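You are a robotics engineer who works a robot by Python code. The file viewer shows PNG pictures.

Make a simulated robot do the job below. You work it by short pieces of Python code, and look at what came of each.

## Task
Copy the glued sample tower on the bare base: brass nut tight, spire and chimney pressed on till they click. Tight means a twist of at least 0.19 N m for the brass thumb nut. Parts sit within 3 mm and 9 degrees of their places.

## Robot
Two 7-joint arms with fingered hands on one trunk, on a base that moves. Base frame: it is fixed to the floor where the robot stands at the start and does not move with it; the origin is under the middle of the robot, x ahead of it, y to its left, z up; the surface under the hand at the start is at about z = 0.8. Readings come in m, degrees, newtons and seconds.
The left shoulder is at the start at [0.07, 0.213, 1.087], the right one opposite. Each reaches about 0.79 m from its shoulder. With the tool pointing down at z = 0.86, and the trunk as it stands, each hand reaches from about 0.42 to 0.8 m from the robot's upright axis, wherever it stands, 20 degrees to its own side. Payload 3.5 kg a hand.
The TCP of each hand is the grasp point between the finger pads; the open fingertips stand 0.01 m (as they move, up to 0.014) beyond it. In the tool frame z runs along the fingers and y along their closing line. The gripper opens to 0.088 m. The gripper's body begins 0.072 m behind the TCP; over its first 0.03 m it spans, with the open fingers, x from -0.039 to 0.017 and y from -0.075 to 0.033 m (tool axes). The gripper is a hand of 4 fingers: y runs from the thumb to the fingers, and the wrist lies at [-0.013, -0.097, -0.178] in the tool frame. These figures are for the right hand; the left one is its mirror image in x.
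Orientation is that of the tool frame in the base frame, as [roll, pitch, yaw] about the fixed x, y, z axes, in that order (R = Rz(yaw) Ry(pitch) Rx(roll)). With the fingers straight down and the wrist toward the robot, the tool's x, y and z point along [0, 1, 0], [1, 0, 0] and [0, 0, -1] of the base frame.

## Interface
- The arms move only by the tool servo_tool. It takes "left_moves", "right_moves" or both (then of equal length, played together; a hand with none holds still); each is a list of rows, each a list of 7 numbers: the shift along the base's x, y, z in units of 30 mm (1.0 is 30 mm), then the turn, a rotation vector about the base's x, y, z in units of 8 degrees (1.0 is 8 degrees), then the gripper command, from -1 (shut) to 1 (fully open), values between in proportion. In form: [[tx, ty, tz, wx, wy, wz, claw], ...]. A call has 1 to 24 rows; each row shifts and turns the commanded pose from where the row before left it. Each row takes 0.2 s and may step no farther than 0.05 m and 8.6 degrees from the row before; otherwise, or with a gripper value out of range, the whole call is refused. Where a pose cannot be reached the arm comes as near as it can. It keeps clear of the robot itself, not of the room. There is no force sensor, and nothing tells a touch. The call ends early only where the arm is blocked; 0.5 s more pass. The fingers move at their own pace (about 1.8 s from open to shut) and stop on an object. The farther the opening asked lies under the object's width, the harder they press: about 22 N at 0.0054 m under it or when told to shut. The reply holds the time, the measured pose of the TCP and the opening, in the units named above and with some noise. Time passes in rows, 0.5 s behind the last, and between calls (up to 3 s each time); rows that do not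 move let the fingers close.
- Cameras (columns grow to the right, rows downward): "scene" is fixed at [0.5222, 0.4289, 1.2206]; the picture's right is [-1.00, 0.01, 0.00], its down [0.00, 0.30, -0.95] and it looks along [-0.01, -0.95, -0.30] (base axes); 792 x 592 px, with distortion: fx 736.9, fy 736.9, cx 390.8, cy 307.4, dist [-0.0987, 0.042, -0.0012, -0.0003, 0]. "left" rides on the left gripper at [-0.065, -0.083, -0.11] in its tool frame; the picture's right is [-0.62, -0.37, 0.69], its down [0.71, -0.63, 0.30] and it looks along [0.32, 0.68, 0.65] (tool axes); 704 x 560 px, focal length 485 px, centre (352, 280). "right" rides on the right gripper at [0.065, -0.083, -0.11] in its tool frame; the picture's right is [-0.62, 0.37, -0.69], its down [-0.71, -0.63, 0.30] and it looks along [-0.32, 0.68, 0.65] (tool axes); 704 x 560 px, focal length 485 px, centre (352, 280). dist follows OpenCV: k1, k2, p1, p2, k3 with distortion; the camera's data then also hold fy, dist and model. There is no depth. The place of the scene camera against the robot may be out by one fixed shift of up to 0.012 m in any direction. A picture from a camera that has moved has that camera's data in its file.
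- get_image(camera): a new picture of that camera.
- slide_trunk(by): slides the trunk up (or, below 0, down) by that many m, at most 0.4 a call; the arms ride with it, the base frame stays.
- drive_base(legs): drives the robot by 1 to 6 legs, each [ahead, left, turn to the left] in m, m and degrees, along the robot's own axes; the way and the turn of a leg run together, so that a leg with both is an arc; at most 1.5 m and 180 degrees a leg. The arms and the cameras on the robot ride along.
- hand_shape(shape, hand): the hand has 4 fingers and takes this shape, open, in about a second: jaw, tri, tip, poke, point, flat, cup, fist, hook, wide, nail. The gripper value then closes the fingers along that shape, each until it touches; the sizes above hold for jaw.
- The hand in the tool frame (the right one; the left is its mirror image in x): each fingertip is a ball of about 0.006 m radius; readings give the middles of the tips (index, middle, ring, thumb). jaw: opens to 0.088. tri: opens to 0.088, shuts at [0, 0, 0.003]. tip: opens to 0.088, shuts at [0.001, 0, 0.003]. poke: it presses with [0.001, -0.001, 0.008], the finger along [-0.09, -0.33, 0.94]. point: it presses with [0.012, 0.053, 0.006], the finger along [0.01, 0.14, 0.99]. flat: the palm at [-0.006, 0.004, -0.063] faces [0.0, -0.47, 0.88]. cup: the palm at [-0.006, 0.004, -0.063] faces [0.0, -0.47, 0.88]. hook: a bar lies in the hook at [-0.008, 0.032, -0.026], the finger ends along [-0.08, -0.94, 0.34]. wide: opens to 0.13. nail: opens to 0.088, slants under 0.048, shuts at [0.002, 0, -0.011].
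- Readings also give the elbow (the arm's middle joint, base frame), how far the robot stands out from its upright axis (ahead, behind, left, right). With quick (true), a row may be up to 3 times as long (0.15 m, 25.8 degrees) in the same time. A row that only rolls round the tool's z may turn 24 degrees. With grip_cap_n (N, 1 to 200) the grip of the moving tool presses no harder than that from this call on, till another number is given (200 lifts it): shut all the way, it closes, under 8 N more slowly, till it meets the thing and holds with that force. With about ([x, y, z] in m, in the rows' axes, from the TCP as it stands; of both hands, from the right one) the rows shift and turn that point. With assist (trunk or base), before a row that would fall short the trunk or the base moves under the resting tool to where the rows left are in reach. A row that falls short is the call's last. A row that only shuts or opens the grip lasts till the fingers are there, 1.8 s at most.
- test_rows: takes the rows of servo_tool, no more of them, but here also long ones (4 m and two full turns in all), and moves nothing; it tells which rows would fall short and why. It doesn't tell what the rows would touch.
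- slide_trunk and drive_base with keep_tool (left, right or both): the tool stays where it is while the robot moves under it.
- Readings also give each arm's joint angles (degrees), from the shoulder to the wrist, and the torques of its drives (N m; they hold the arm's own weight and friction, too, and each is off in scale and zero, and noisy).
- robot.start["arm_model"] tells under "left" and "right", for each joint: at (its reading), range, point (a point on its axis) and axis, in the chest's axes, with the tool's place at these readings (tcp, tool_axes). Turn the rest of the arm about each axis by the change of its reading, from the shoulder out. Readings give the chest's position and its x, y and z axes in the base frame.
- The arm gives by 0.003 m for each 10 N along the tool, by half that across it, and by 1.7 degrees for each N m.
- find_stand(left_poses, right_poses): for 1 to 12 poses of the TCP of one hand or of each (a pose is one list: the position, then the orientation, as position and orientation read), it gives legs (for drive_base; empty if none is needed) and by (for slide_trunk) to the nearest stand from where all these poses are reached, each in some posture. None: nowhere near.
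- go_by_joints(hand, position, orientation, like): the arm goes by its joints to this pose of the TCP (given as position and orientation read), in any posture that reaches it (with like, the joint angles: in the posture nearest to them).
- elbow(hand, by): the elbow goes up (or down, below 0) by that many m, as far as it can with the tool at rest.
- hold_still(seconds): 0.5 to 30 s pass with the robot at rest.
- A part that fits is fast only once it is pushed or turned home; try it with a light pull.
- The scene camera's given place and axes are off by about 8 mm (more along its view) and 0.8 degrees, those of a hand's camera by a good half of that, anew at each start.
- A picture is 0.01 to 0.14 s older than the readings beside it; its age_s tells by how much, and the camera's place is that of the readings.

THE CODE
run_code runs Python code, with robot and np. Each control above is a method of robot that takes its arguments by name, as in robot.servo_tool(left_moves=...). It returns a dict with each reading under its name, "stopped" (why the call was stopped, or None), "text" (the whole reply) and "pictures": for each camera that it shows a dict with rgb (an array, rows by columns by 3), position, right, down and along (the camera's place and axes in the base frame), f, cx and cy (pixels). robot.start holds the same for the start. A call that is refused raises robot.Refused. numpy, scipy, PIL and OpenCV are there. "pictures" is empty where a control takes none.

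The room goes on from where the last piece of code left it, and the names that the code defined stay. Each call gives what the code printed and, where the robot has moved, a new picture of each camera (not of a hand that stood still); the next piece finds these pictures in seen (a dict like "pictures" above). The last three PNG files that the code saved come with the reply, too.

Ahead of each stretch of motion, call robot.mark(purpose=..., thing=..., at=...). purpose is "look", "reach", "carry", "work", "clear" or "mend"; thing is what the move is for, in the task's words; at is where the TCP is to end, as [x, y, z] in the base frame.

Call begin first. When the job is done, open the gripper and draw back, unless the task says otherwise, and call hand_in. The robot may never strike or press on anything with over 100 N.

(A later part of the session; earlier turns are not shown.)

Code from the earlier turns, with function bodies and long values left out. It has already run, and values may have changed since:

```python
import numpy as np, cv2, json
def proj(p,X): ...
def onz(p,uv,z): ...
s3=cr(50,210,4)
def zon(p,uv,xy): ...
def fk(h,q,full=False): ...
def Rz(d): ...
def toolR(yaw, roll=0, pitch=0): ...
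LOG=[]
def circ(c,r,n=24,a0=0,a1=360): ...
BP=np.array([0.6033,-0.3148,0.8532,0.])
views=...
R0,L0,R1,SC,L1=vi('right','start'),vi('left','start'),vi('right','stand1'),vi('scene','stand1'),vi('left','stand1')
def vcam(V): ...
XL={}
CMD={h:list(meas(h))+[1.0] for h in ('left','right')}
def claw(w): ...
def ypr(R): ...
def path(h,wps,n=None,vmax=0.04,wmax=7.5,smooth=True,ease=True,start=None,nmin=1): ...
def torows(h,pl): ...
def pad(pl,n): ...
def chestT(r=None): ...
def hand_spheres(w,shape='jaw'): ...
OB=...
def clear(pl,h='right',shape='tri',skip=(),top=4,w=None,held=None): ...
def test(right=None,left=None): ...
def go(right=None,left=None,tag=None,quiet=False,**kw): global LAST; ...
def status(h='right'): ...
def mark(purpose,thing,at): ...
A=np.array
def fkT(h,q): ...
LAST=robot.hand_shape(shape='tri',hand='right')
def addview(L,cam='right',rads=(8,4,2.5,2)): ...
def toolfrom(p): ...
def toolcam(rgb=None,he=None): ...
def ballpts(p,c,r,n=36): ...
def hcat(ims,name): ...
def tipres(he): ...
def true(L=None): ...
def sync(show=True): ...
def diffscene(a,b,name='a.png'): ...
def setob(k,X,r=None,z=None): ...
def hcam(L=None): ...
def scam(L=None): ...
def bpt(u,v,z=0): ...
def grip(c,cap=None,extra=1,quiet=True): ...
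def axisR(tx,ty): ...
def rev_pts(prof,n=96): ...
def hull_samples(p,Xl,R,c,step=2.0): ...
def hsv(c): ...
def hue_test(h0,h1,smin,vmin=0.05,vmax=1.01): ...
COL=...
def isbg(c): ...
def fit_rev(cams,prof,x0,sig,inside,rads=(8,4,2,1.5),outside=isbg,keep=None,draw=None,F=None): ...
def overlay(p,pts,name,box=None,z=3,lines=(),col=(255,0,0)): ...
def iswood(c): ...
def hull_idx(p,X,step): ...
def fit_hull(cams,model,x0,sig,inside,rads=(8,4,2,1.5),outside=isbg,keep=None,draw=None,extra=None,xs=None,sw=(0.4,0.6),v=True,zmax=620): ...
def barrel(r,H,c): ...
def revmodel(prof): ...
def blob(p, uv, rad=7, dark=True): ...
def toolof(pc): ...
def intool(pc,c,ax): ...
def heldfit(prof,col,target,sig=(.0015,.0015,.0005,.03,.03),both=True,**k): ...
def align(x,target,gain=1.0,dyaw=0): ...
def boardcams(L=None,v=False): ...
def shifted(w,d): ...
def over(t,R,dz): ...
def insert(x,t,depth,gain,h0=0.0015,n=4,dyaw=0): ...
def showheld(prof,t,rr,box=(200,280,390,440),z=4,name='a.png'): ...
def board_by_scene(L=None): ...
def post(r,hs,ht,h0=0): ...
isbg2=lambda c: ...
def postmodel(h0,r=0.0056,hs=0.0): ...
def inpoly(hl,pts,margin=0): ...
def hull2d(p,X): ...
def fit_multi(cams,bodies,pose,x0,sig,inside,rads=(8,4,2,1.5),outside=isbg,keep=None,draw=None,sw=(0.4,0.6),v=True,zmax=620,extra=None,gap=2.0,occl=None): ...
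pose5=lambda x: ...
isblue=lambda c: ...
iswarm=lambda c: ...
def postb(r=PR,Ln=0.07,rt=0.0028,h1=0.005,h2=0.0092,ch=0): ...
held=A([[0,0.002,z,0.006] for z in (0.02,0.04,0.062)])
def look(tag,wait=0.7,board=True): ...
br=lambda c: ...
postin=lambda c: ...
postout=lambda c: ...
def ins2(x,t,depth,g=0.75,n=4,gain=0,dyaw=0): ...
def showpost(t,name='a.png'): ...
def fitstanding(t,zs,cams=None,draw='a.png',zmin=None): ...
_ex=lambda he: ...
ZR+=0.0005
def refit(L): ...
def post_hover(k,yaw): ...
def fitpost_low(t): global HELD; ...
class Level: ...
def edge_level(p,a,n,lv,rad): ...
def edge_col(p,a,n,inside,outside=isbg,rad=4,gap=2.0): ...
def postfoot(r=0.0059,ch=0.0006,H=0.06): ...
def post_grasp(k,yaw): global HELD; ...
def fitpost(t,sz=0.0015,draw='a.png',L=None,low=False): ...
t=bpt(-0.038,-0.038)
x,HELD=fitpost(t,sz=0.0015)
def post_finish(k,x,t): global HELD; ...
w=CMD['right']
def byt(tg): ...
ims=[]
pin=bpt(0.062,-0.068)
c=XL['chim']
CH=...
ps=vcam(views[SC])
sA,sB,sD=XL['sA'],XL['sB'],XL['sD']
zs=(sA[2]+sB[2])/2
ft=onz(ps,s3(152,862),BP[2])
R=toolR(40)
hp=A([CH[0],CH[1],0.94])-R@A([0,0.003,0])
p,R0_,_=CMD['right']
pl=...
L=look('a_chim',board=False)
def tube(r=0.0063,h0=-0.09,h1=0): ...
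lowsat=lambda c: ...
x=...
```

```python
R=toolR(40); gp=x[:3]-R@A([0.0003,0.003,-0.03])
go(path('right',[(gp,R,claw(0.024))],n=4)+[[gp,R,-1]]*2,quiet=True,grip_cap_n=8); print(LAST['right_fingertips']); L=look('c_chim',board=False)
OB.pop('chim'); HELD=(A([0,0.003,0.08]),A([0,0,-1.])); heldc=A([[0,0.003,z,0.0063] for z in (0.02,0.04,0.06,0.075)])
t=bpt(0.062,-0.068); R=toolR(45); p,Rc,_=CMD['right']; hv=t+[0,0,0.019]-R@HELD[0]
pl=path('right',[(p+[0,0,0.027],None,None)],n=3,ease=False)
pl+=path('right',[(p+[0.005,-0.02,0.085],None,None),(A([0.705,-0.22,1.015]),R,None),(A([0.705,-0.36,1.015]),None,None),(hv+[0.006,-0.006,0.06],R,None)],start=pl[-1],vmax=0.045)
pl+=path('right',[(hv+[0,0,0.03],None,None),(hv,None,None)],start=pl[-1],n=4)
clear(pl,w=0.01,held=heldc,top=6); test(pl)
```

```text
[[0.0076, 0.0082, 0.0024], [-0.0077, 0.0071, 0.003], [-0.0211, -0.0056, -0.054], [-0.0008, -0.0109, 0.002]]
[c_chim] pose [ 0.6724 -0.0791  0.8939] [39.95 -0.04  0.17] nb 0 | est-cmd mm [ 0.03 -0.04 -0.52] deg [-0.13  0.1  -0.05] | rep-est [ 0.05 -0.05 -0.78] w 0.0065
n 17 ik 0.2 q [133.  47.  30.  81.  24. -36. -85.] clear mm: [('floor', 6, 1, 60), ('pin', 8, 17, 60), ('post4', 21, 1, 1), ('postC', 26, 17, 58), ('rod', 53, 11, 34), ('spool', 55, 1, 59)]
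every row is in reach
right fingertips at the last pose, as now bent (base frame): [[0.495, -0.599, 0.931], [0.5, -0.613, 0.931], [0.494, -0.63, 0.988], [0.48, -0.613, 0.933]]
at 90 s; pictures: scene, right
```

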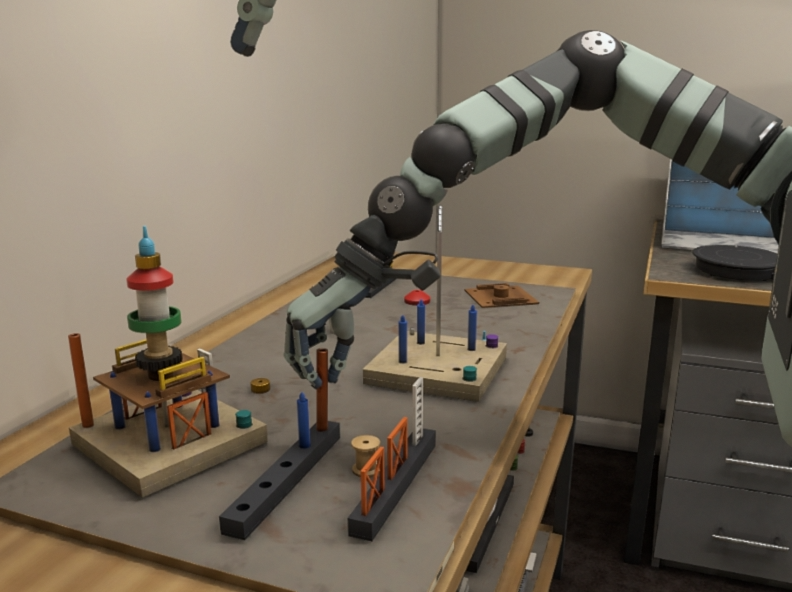

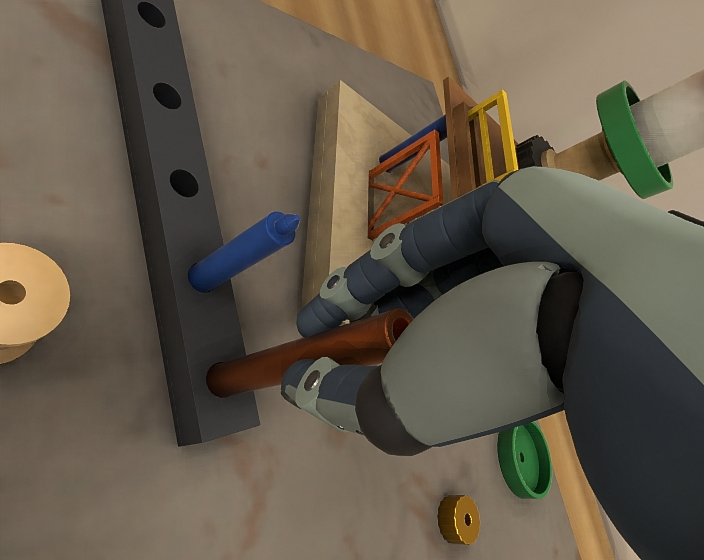

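```python
mark('carry','chimney',hv-[0,0,0.019])
go(pl,quiet=True); L=look('h_chim')
rg=lambda c:c[...,0]/np.maximum(c[...,1],1)
CIN=(Level(rg,0.14,1.33,1.28),lambda c:rg(c)>1.45); COUT=(None,lambda c:(rg(c)<1.35)&(c[...,0]>c[...,2]))
def fitchim(t,sz=0.0015,draw='a.png',low=False):
    L=LOG[-1]; pc=L['pc']; tp,tR=toolof(pc); c=tp+tR@HELD[0]; a=tR@HELD[1]; gpt=tp+tR@A([-0.0005,0.003,0.003])
    keep=lambda j,X,Xl,m,n:((Xl[:,2]<0.055)|(Xl[:,2]>0.088))&((j==0)|(not low)|(Xl[:,2]>0.005))
    ex=lambda y:(y[:2]+y[3:5]*0.077-gpt[:2])/0.0007
    x=fit_multi([pc,scam(L)],[rev_pts([(0.0058,0),(0.0064,0.0006),(0.0064,0.1094),(0.0058,0.11)],64)],pose5,np.r_[c,a[:2]],[.003,.003,sz,.04,.04],CIN,outside=COUT,gap=3,rads=(10,5,3,2),keep=keep,extra=ex,draw=draw,zmax=700)
    h=intool(pc,x[:3],axisR(*x[3:5])[:,2]); print('foot-target mm',((x[:3]-t)*1000).round(2),'tilt',np.degrees(x[3:5]).round(2),'in tool',h,'at grip',(h[0]+h[1]*0.077).round(4)); return x,h
x,HELD=fitchim(t)
```

```text
[h_chim] pose [ 0.675  -0.3928  0.9331] [45.    0.14  0.01] nb 88 | est-cmd mm [ 0.19 -0.17 -0.01] deg [0.09 0.11 0.  ] | rep-est [-1.01  0.1  -0.26] w 0.0061
fit [ 0.6716 -0.3895  0.8537  0.0587 -0.0346] sd*1e3 [0.07 0.02 0.1  1.29 0.43] n [171, 72] rms 0.31
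foot-target mm [-5.33  1.01 19.59] tilt [ 3.36 -1.98] in tool (array([ 0.0045, -0.    ,  0.0794]), array([-0.0634,  0.0167, -0.9978])) at grip [-0.0003  0.0012  0.0026]
at 95 s; pictures: scene, right, a.png
```

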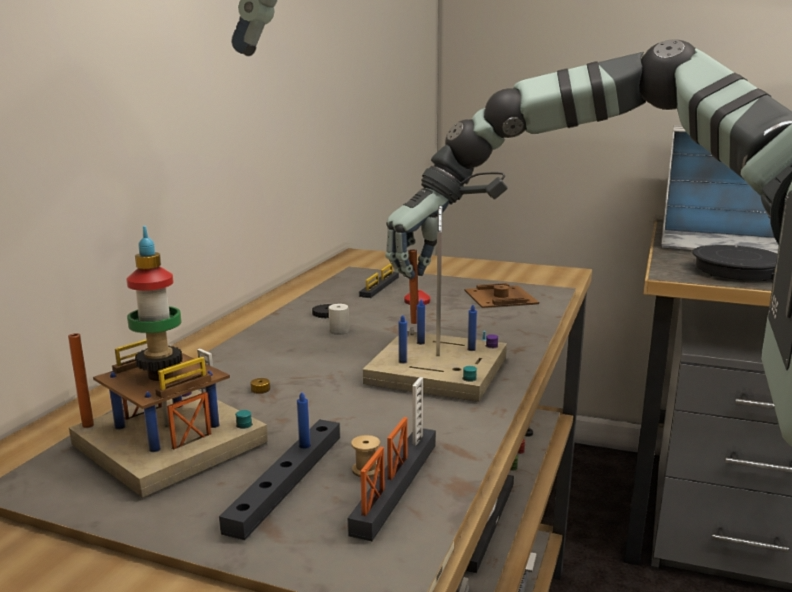

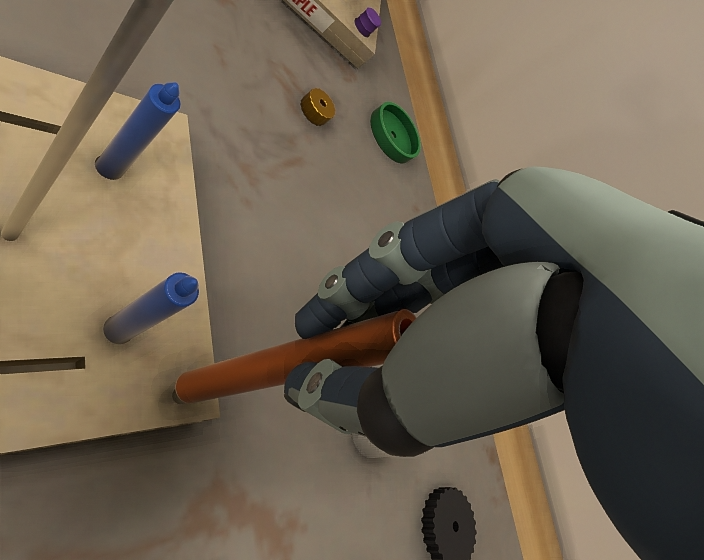

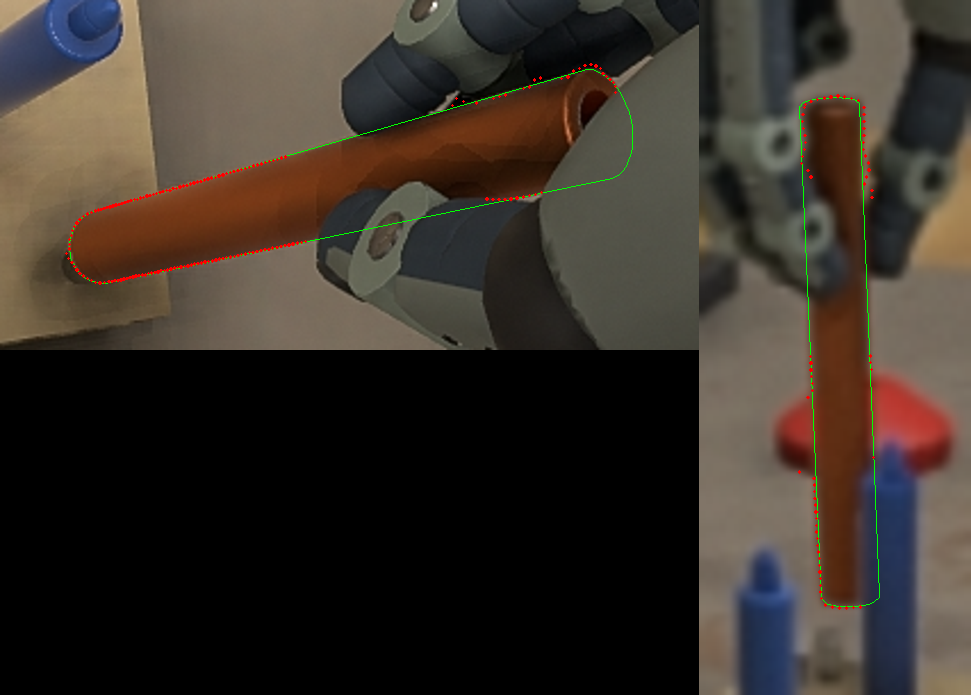

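```python
w=align(x,t+[0,0,0.0128],0.95)
go(path('right',[shifted(w,[0,0,0.004])],n=2)+[w],quiet=True); L=look('i_chim'); x,HELD=fitchim(t,0.0005,low=True)
```

```text
[i_chim] pose [ 0.6754 -0.3912  0.9265] [44.94 -3.22 -1.  ] nb 84 | est-cmd mm [-0.57  0.06  0.08] deg [ 0.22  0.1  -0.03] | rep-est [0.58 1.25 0.26] w 0.0066
fit [ 0.678  -0.3908  0.847  -0.02    0.0037] sd*1e3 [0.07 0.02 0.11 1.22 0.44] n [172, 84] rms 0.36
foot-target mm [ 1.05 -0.25 12.83] tilt [-1.15  0.21] in tool (array([0.0029, 0.0008, 0.0796]), array([-0.0394,  0.0059, -0.9992])) at grip [-0.0002  0.0012  0.0026]
at 96 s; pictures: scene, right, a.png
```

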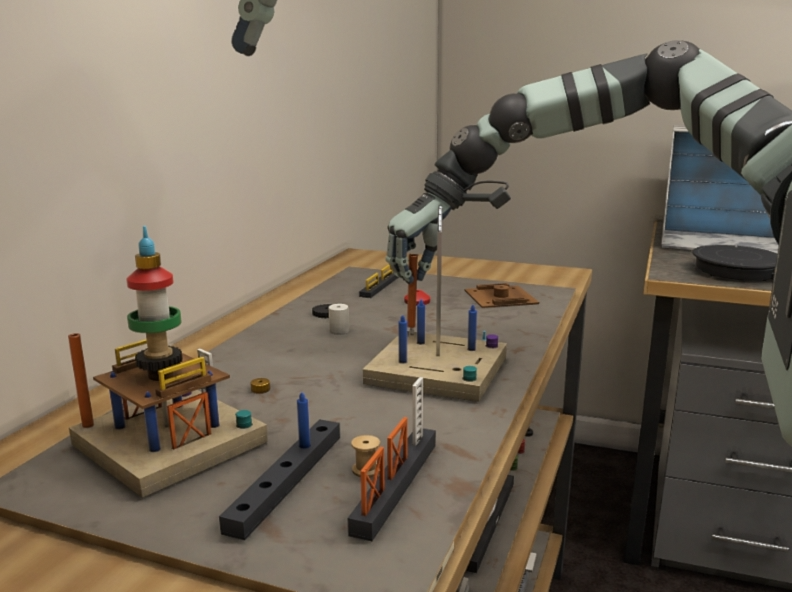

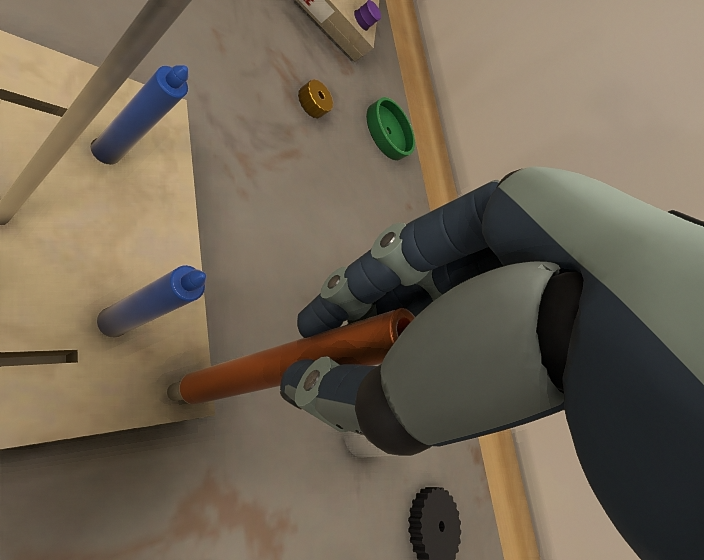

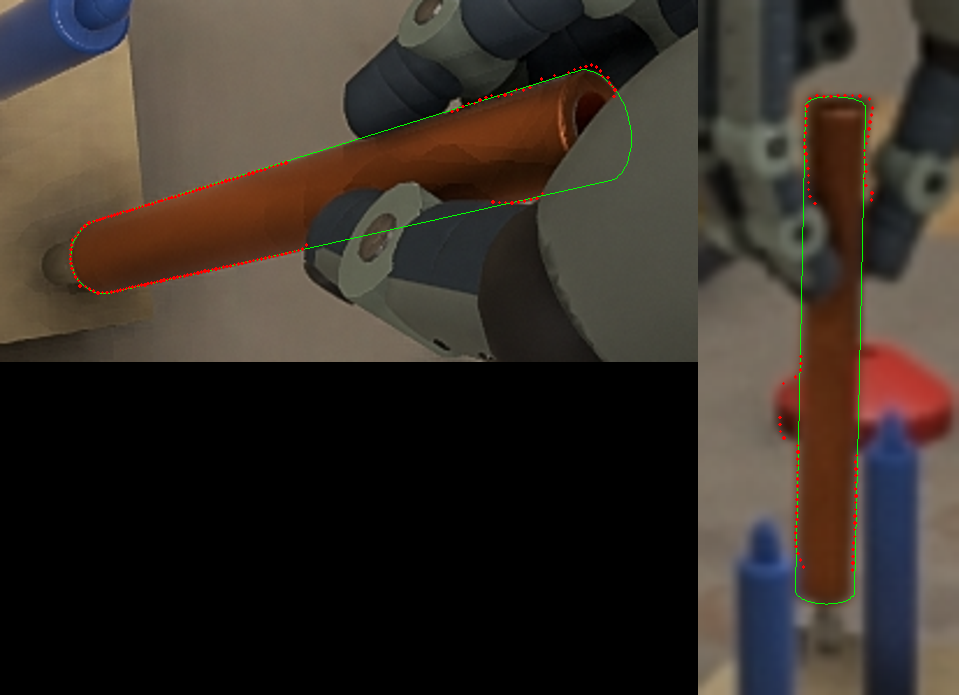

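```python
go(ins2(x,t,-0.004,g=0.8,n=4,gain=0.5),quiet=True); L=look('d_chim'); x,h=fitchim(t,0.003)
print(LAST['right_joint torques'])
```

```text
[d_chim] pose [ 0.6761 -0.3907  0.9185] [44.98 -2.96 -0.39] nb 86 | est-cmd mm [0.81 0.37 0.79] deg [-0.35  0.05  0.01] | rep-est [-0.41  0.91 -0.12] w 0.0066
fit [ 0.6769 -0.3906  0.8388  0.0055  0.0069] sd*1e3 [0.07 0.02 0.1  1.24 0.44] n [171, 106] rms 0.33
foot-target mm [-0.05 -0.06  4.67] tilt [0.32 0.39] in tool (array([0.0037, 0.0001, 0.0796]), array([-0.0506,  0.0155, -0.9986])) at grip [-0.0002  0.0013  0.0027]
[12.91, -5.53, 5.77, -2.66, -0.88, 0.03, 0.06]
at 97 s; pictures: scene, right, a.png
```

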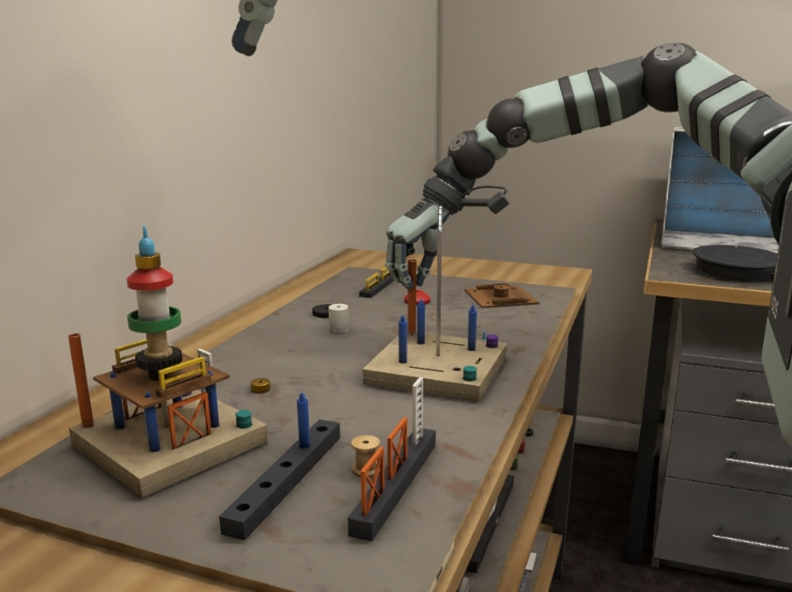

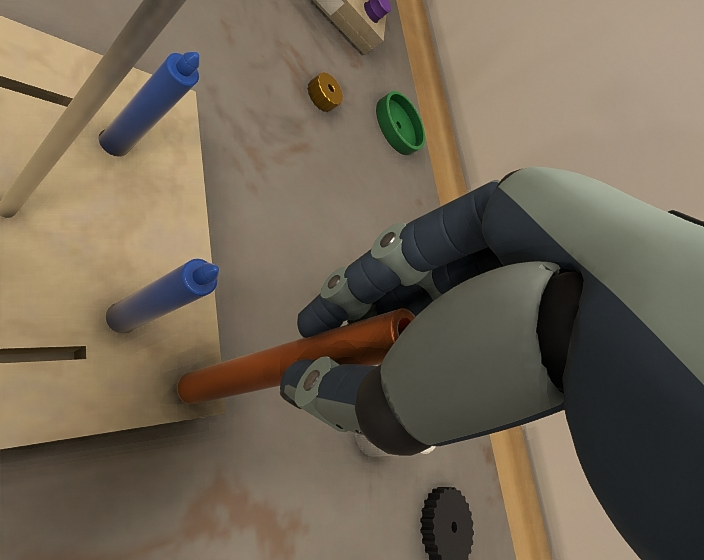

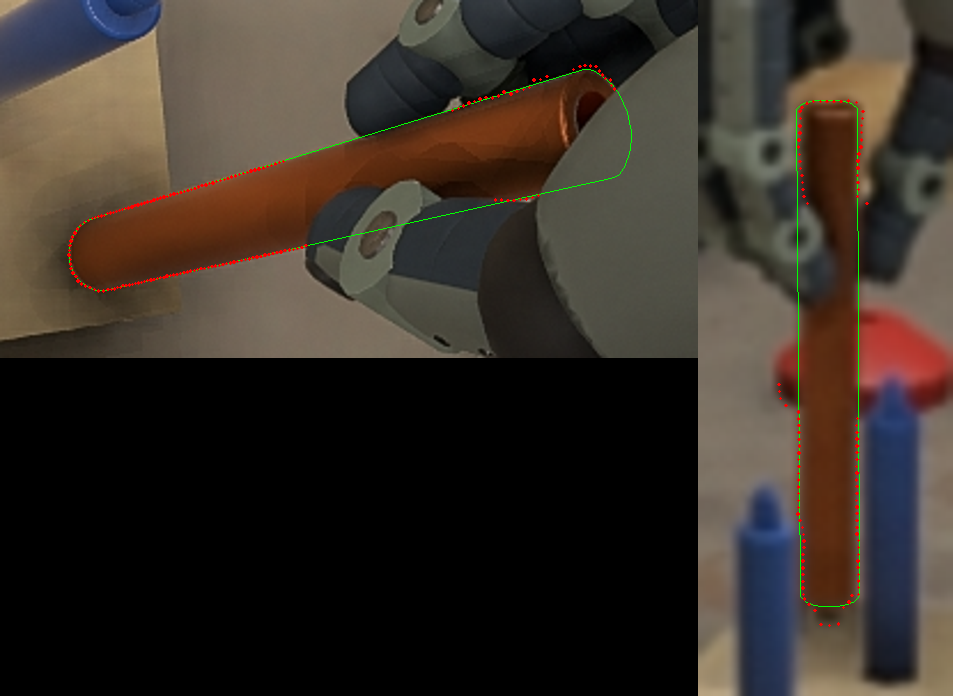

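```python
HELD=h; w=list(CMD['right']); mark('work','chimney',w[0]-[0,0,0.0047])
tq0=A(LAST['right_joint torques'])
go([w]+path('right',[shifted(w,[0,0,-0.009])],start=w,n=5,ease=False),quiet=True,grip_cap_n=18); L=look('p_chim'); x,h=fitchim(t,0.003)
def force(tq0,h='right',r=None):
    r=r or LAST; x_,R_,pts,axs=fk(h,A(r[h+'_joint angles']),True); J=np.cross(axs,x_-pts)
    return chestT(r)[1]@np.linalg.lstsq(J,A(r[h+'_joint torques'])-tq0,rcond=None)[0]
print(LAST['right_joint torques'],'force by arm',force(A(byt('i_chim')['r']['right_joint torques'])),LAST['right_fingertips'])
```

```text
[p_chim] pose [ 0.6756 -0.3912  0.9123] [44.99 -3.   -0.69] nb 84 | est-cmd mm [-0.51 -0.51  2.83] deg [ 0.18 -0.24  0.02] | rep-est [-0.9   1.04  0.11] w 0.0061
fit [ 0.6767 -0.3906  0.8341  0.013   0.0113] sd*1e3 [0.1  0.02 0.17 2.08 0.53] n [171, 108] rms 0.24
foot-target mm [-0.23 -0.04  0.01] tilt [0.74 0.64] in tool (array([0.0038, 0.0003, 0.0781]), array([-0.0535,  0.0292, -0.9981])) at grip [-0.0003  0.0026  0.0013]
[9.97, -6.19, 4.49, -2.37, -0.49, 0.05, -0.01] force by arm [ 4.1579  1.2949 -7.0835] [[0.0072, 0.0076, 0.0025], [-0.0089, 0.0041, 0.0023], [-0.0212, -0.0043, -0.0544], [0.0003, -0.0087, 0.0008]]
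at 99 s; pictures: scene, right, a.png
```

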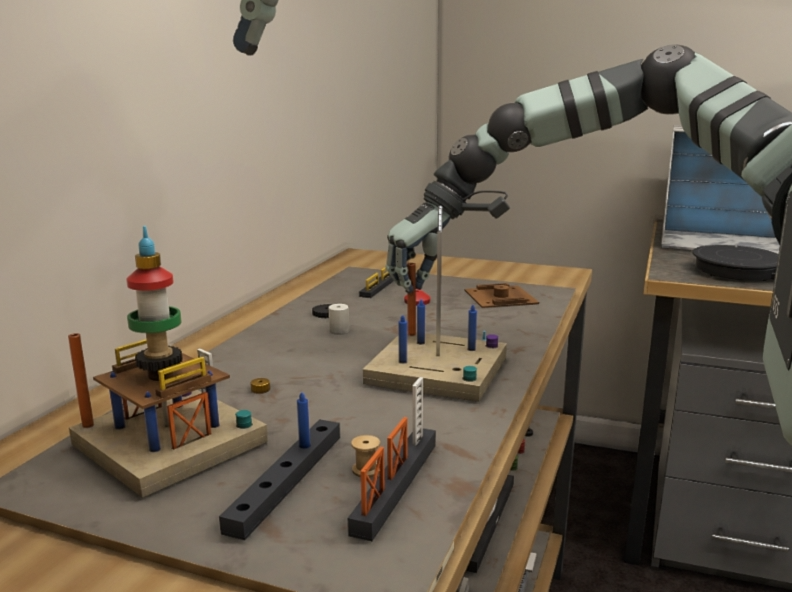

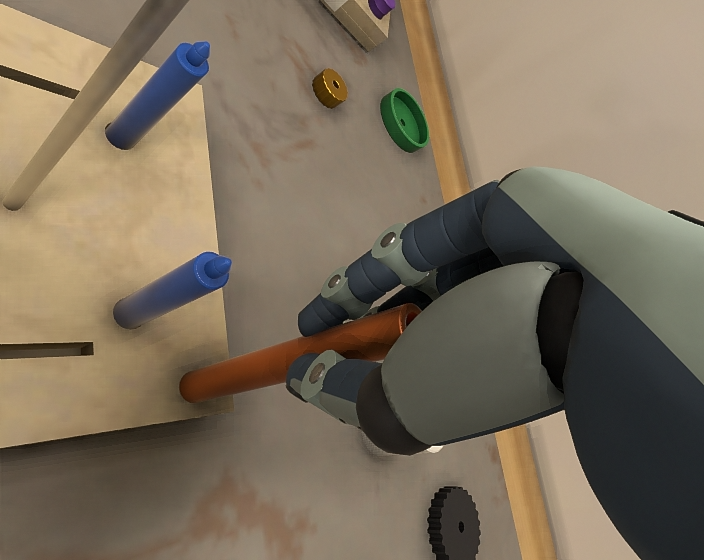

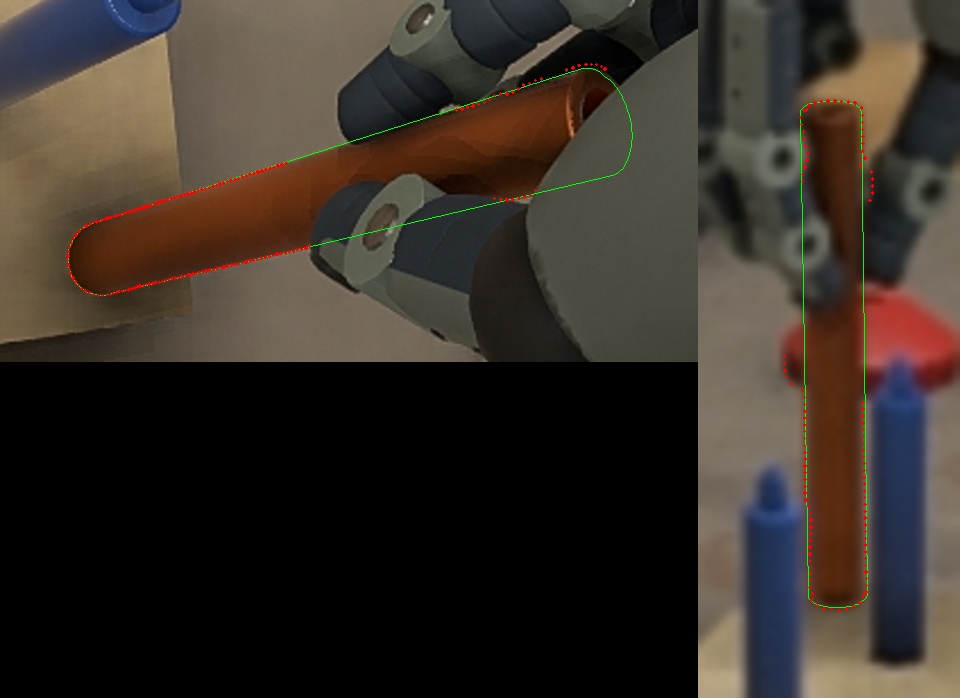

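```python
w=list(CMD['right'])
go(path('right',[shifted(w,[0,0,0.0062])],n=3,ease=False),quiet=True); L=look('pull_chim'); HELD=h; x,h=fitchim(t,0.003)
print(LAST['right_joint torques'],'force by arm',force(A(byt('i_chim')['r']['right_joint torques']))); board_by_scene()
```

```text
[pull_chim] pose [ 0.6754 -0.3914  0.9134] [44.9  -2.79 -0.29] nb 86 | est-cmd mm [-0.18 -0.15 -5.13] deg [-0.14  0.43 -0.11] | rep-est [0.44 0.43 0.31] w 0.0055
fit [ 0.6766 -0.3906  0.8343  0.0128  0.008 ] sd*1e3 [0.07 0.02 0.11 1.38 0.45] n [172, 109] rms 0.28
foot-target mm [-0.34 -0.12  0.18] tilt [0.73 0.46] in tool (array([0.0036, 0.001 , 0.079 ]), array([-0.052 ,  0.0197, -0.9985])) at grip [-0.0005  0.0025  0.0022]
[14.46, -5.63, 6.35, -2.78, -1.18, 0.15, 0.02] force by arm [-1.1667 -0.3061  3.2274]
board by scene: d mm [-0.03 -0.37] deg 0.01 236
at 99 s; pictures: scene, a.png
```

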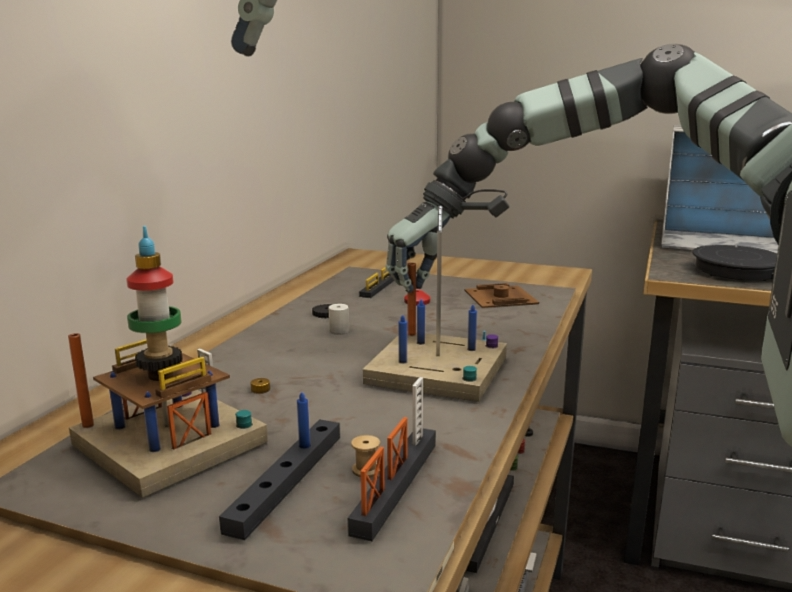

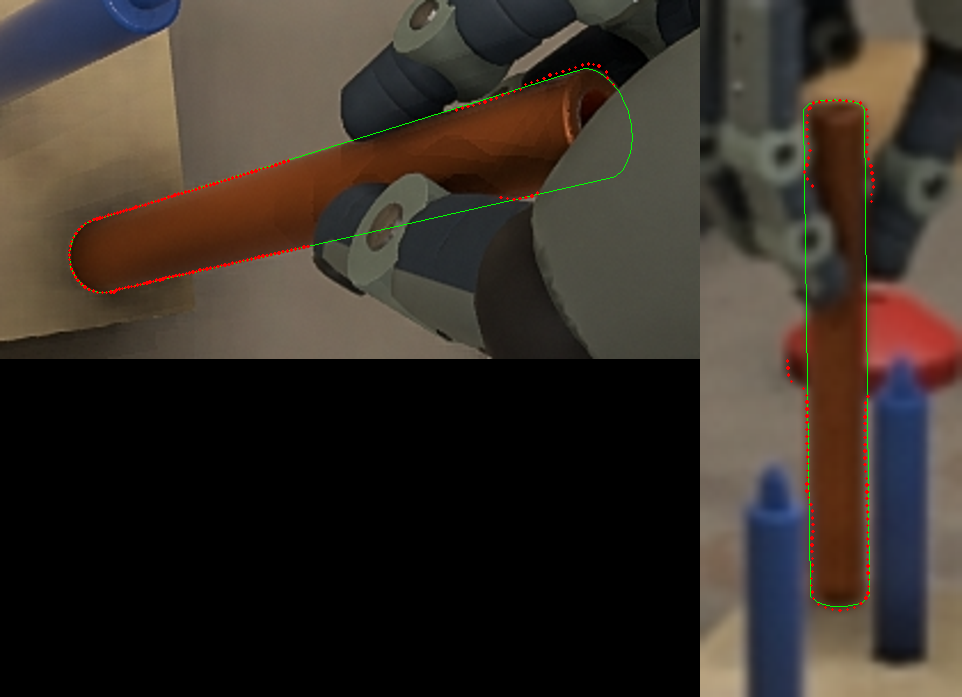

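```python
setob('chimney',t+[0,0,0.11],r=0.0064)
w=CMD['right']; mark('clear','chimney',w[0]+[0,0,0.06])
go([[w[0],w[1],claw(0.028)]],quiet=True); CMD['right'][0]=CMD['right'][0]+[0,0,0.0015]
hp,R=post_hover('post4',45); p,R0_,_=CMD['right']
mark('reach','blue post',hp-[0,0,0.027])
pl=path('right',[(p+[0,0,0.075],toolR(45),None),(A([0.705,-0.35,1.005]),None,None),(A([0.705,-0.22,1.0]),None,None),(hp+[0,-0.01,0.05],R,None),(hp,R,None)],vmax=0.046)
clear(pl,top=4)
go(pl,quiet=True); post_grasp('post4',45)
```

```text
n 12 ik 0.0 q [119.   7.  52.  82.  27. -11. -48.] clear mm: [('chimney', 6, 2, 28), ('post4', 8, 12, 0), ('postC', 28, 1, 0), ('rod', 50, 5, 34)]
[a_post4] pose [ 0.6718 -0.0361  0.9063] [44.87 -0.39 -0.08] nb 0 | est-cmd mm [0.02 0.   0.26] deg [-0.22 -0.33 -0.13] | rep-est [0.04 0.01 0.4 ] w 0.0276
fit [ 0.6749 -0.0344  0.8846  0.0044  0.      0.0059] sd*1e3 [0.25 0.05 0.29 4.36 1.49 0.02] n [90] rms 0.17
[[0.0074, 0.0067, 0.0036], [-0.0067, 0.0081, 0.0044], [-0.0207, -0.0047, -0.0511], [0.0011, -0.0096, 0.0019]]
[c_post4] pose [ 0.673  -0.0364  0.8773] [44.92 -0.41 -0.15] nb 0 | est-cmd mm [ 0.35  0.69 -0.32] deg [-0.18 -0.4  -0.08] | rep-est [ 0.52  1.04 -0.48] w 0.0041
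at 107 s; pictures: scene, right, b.png, c.png
```

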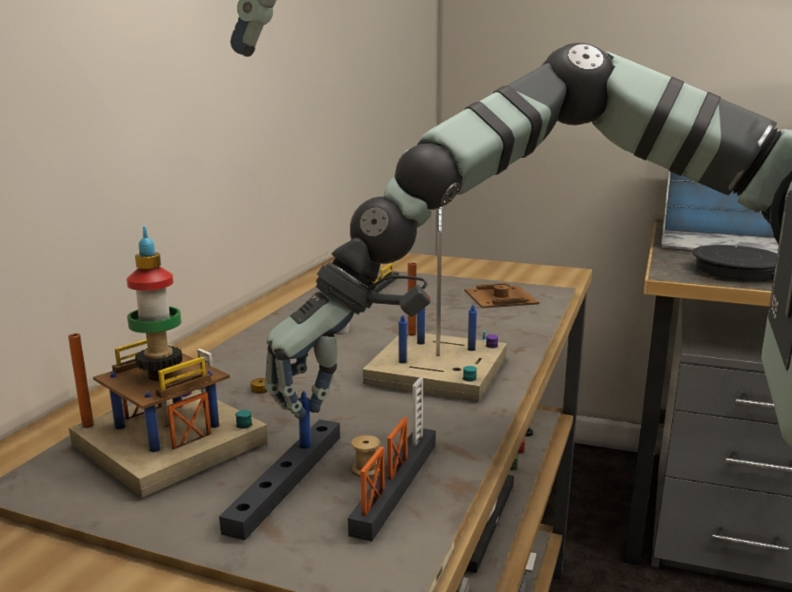

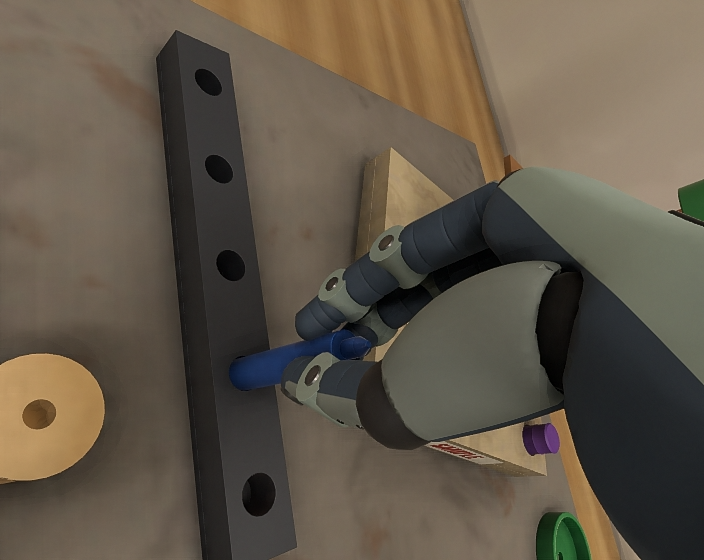

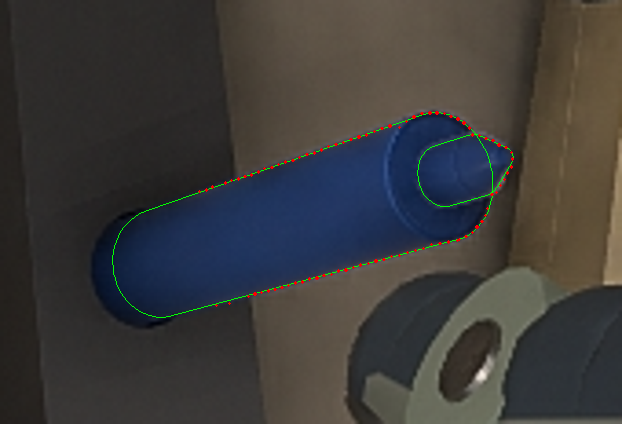

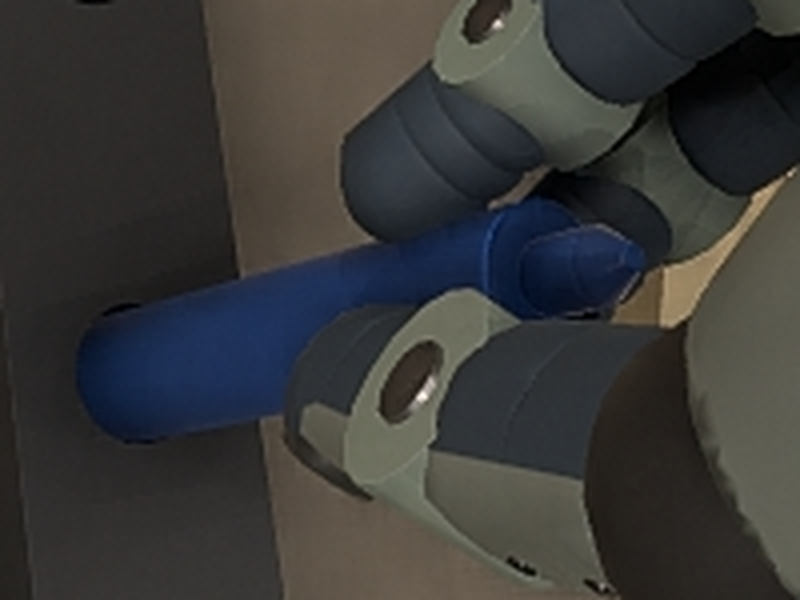

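```python
HELD=(A([0.0,0.002,0.0625]),A([-0.015,0.01,-1.]))
t=bpt(-0.038,0.038); R=toolR(44); p,Rc,_=CMD['right']
mark('carry','blue post',[t[0],t[1],0.885])
hv=t+[0,0,0.009]-R@HELD[0]
pl=path('right',[(p+[0,0,0.027],None,None)],n=3,ease=False)
pl+=path('right',[(p+[-0.005,-0.01,0.07],R,None),(A([0.63,-0.16,0.95]),None,None),(hv+[-0.008,0.022,0.035],R,None)],start=pl[-1],vmax=0.044)
pl+=path('right',[(hv+[0,0,0.016],None,None),(hv,None,None)],start=pl[-1],n=3)
clear(pl,w=0.01,held=held,top=5)
go(pl,quiet=True); L=look('h_post4'); x,HELD=fitpost(t,sz=0.0015)
```

```text
n 14 ik 0.2 q [140.  54.  34. 118.  30.  -9. -72.] clear mm: [('floor', 2, 1, 59), ('rod', 12, 14, 49), ('teal', 17, 13, 59), ('spool', 46, 4, 59), ('postB', 49, 14, 12)]
[h_post4] pose [ 0.5751 -0.2862  0.9061] [44.12 -0.38 -0.12] nb 105 | est-cmd mm [-0.45 -0.33  0.49] deg [-0.19 -0.35  0.12] | rep-est [-0.69  1.21  0.3 ] w 0.0046
fit [ 0.5758 -0.2823  0.8444  0.0303 -0.0585] sd*1e3 [0.13 0.04 0.2  4.98 1.59] n [91, 80] rms 0.17
foot-target mm [-1.2   2.26 10.32] tilt [ 1.74 -3.35] in tool (array([0.0028, 0.0031, 0.0617]), array([-0.0695, -0.0169, -0.9974])) at grip [-0.0015  0.0021 -0.0002]
at 111 s; pictures: scene, right, a.png
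```

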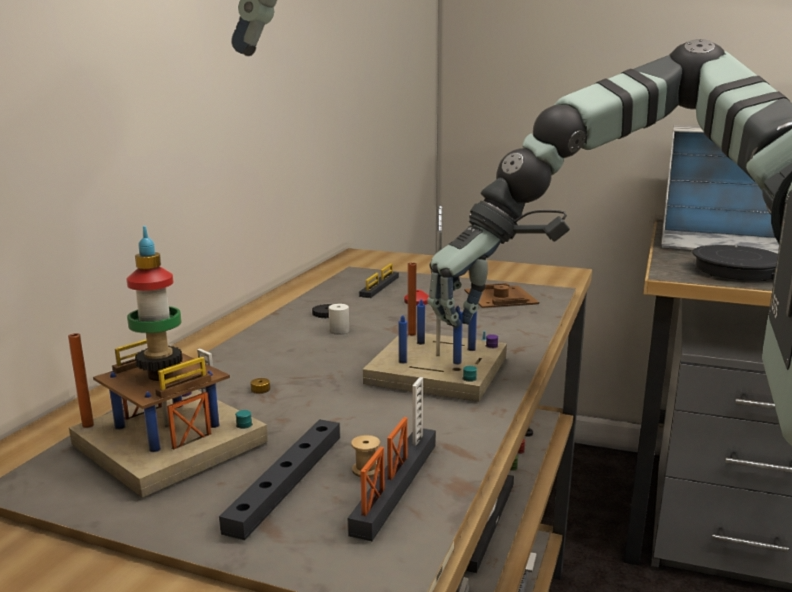

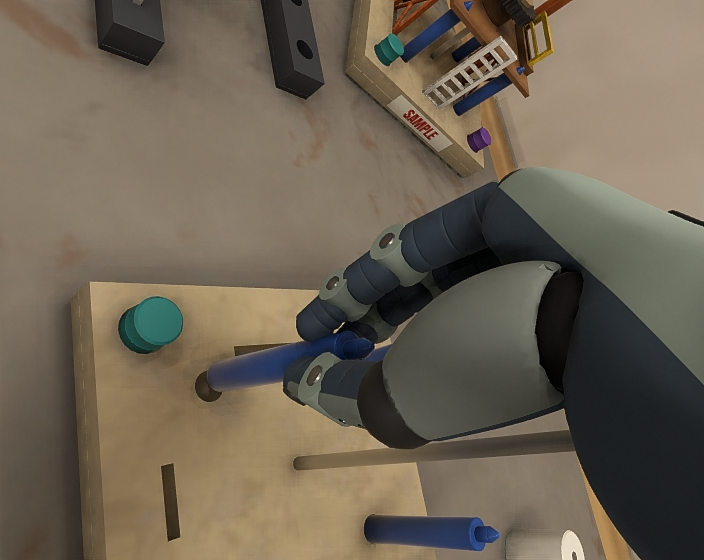

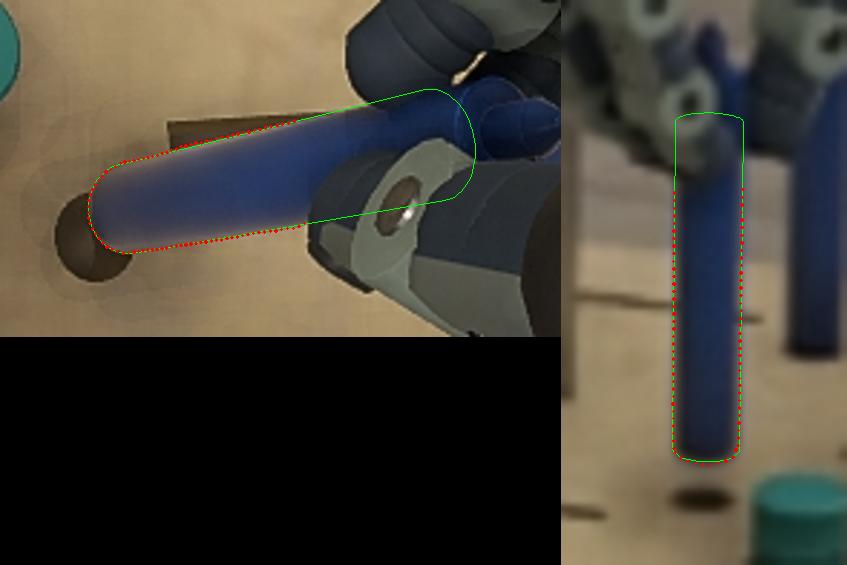

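```python
def post_finish(k,x,t):
    global HELD
    w=align(x,t+[0,0,0.003],0.8); h=x[2]-t[2]-0.003
    go([shifted(w,[0,0,0.7*h]),shifted(w,[0,0,0.3*h]),w],quiet=True); L=look('i_'+k)
    x,HELD=fitpost(t,0.0003,None,low=True)
    if np.linalg.norm(x[:2]-t[:2])>0.0015: print('too far'); return x
    go(ins2(x,t,0.012,g=0.7,n=5),quiet=True); L=look('d_'+k); showpost(t); return x
x=post_finish('post4',x,t)
```

```text
[i_post4] pose [ 0.5751 -0.2859  0.8991] [44.12 -3.08  0.82] nb 107 | est-cmd mm [ 0.29 -0.28  0.17] deg [ 0.09  0.18 -0.03] | rep-est [-0.13  1.08  0.08] w 0.0049
fit [ 0.5783 -0.2851  0.8373 -0.0095 -0.0079] sd*1e3 [0.15 0.04 0.22 5.28 1.77] n [89, 62] rms 0.15
foot-target mm [ 1.32 -0.57  3.21] tilt [-0.54 -0.45] in tool (array([0.0017, 0.0037, 0.0617]), array([-0.0528, -0.0265, -0.9983])) at grip [-0.0016  0.0021 -0.0002]
[d_post4] pose [ 0.5745 -0.2855  0.8848] [44.14 -3.13  0.81] nb 102 | est-cmd mm [0.37 0.02 0.99] deg [-0.03 -0.04  0.03] | rep-est [-0.38 -0.04 -0.01] w 0.004
pred foot-target [  0.81  -0.17 -11.01]
at 114 s; pictures: scene, right, a.png
```

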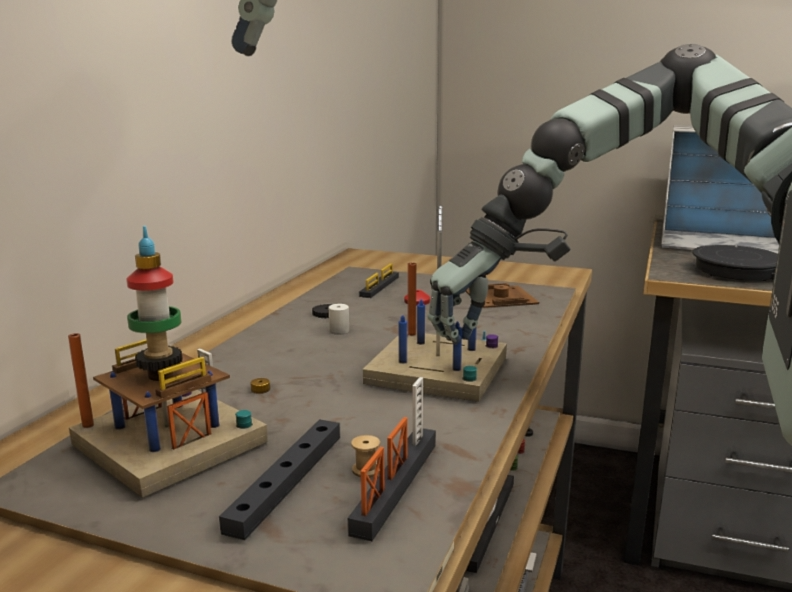

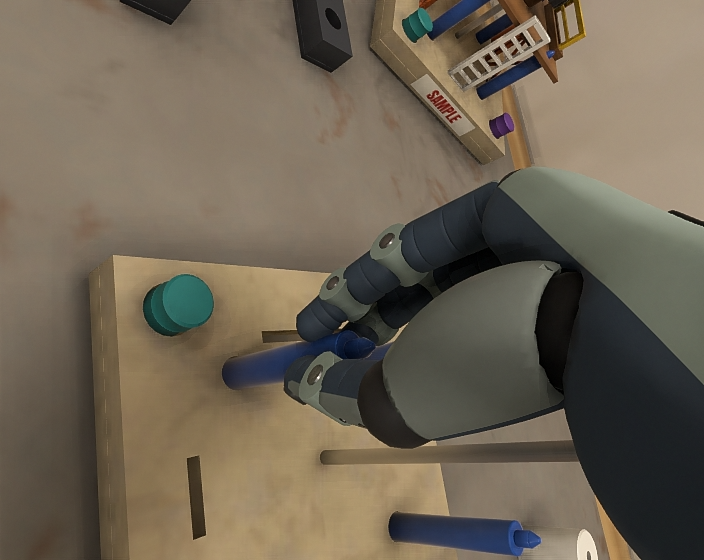

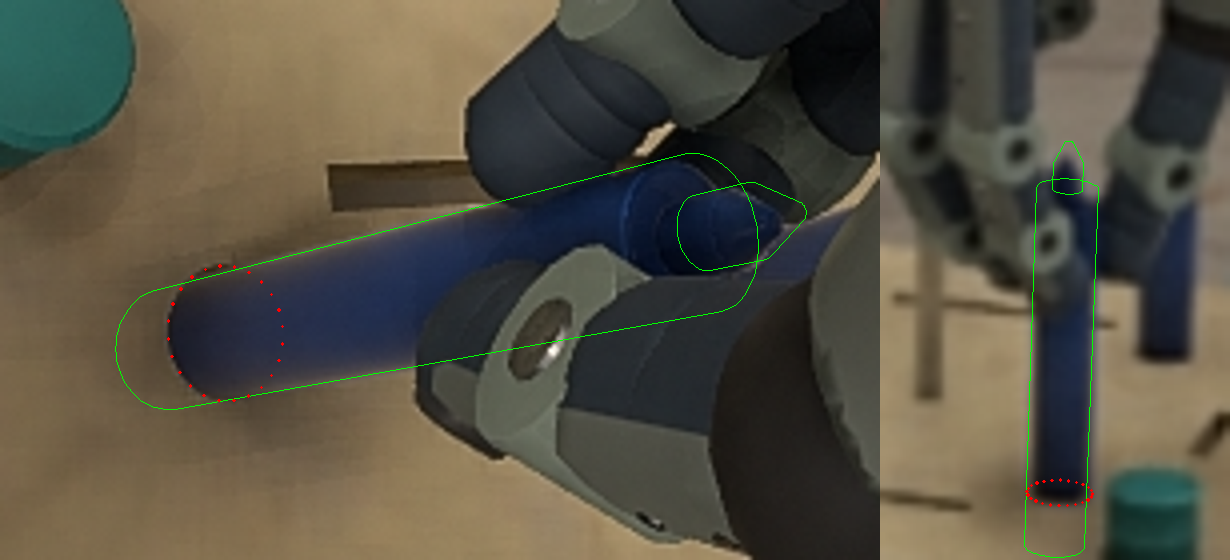

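```python
w=CMD['right']; mark('clear','blue post',w[0]+[0,0,0.03])
go([[w[0],w[1],claw(0.02)]],quiet=True); L=look('r_post4'); x=fitstanding(t,BP[2]+0.058,draw=None); setob('postA',t+[0,0,0.067],r=0.0058)
def box(W,T,z0,z1,y0=0):
    # local x: thickness direction, local y: length direction
    return A([[sx*T/2,y0+sy*W/2,z] for sx in (1,-1) for sy in (1,-1) for z in (z0,z1)])
def pose6(x): return axisR(x[3],x[4])@Rz(np.degrees(x[5])),x[:3]
isor=hue_test(8,30,0.62); notor=lambda c:hsv(c)[1]<0.5
PL_={}
for k,v0,vs in (('br1',0.039,(L0,SC)),('br2',-0.026,(R0,L0,SC))):
    PL_[k]=fit_multi([vcam(views[i]) for i in vs],lambda x:[box(x[6],x[7],-0.045,0)],pose6,[0.5635,v0,0.878,0,0,0,0.0475,0.004],[.003,.003,.003,.02,.005,.01,.002,.001],isor,outside=notor,rads=(4,3,2,1.5),gap=1.5,keep=lambda j,X,Xl,m,n:X[:,2]>ZR+0.008,draw='a.png' if k=='br2' else 'b.png',zmax=500)
iswh=lambda c:(hsv(c)[1]<0.2)&(hsv(c)[2]>0.55)
PL_['lad']=fit_multi([vcam(views[i]) for i in (R0,L1,SC)],lambda x:[box(x[6],x[7],-0.065,0)],pose6,[0.5645,-0.085,0.902,0,0,0,0.023,0.004],[.003,.003,.004,.02,.01,.02,.002,.001],iswh,outside=lambda c:hsv(c)[2]<0.55,rads=(5,3,2,1.5),gap=1.5,keep=lambda j,X,Xl,m,n:X[:,2]>ZR+0.008,draw='c.png',zmax=500)
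```

```text
[r_post4] pose [ 0.5745 -0.2856  0.8842] [44.09 -3.15  0.85] nb 113 | est-cmd mm [-0.01 -0.15 -0.59] deg [-0.05  0.01 -0.06] | rep-est [-0.37 -0.12  0.11] w 0.0193
fit [ 0.5765 -0.2845  0.8925 -0.0083  0.0208] sd*1e3 [0.13 0.04 0.16 4.72 2.83] n [43, 80] rms 0.12
shoulder-hole mm [-0.46 -0.   58.36]
fit [ 0.5648  0.0399  0.8769 -0.0098 -0.0045  0.0072  0.0476  0.0034] sd*1e3 [0.14 0.09 0.26 6.07 3.37 3.24 0.14 0.21] n [66, 72] rms 0.18
fit [ 0.5648 -0.0262  0.8765 -0.0065 -0.0059  0.0022  0.0479  0.0037] sd*1e3 [0.13 0.1  0.22 5.56 3.29 3.12 0.21 0.25] n [45, 37, 97] rms 0.13
fit [ 0.5637 -0.0897  0.9037  0.0115  0.0115  0.0514  0.0238  0.0022] sd*1e3 [0.1  0.12 0.19 2.3  2.99 4.97 0.21 0.15] n [59, 77, 71] rms 0.23
at 115 s; pictures: scene, right, b.png, a.png, c.png
```

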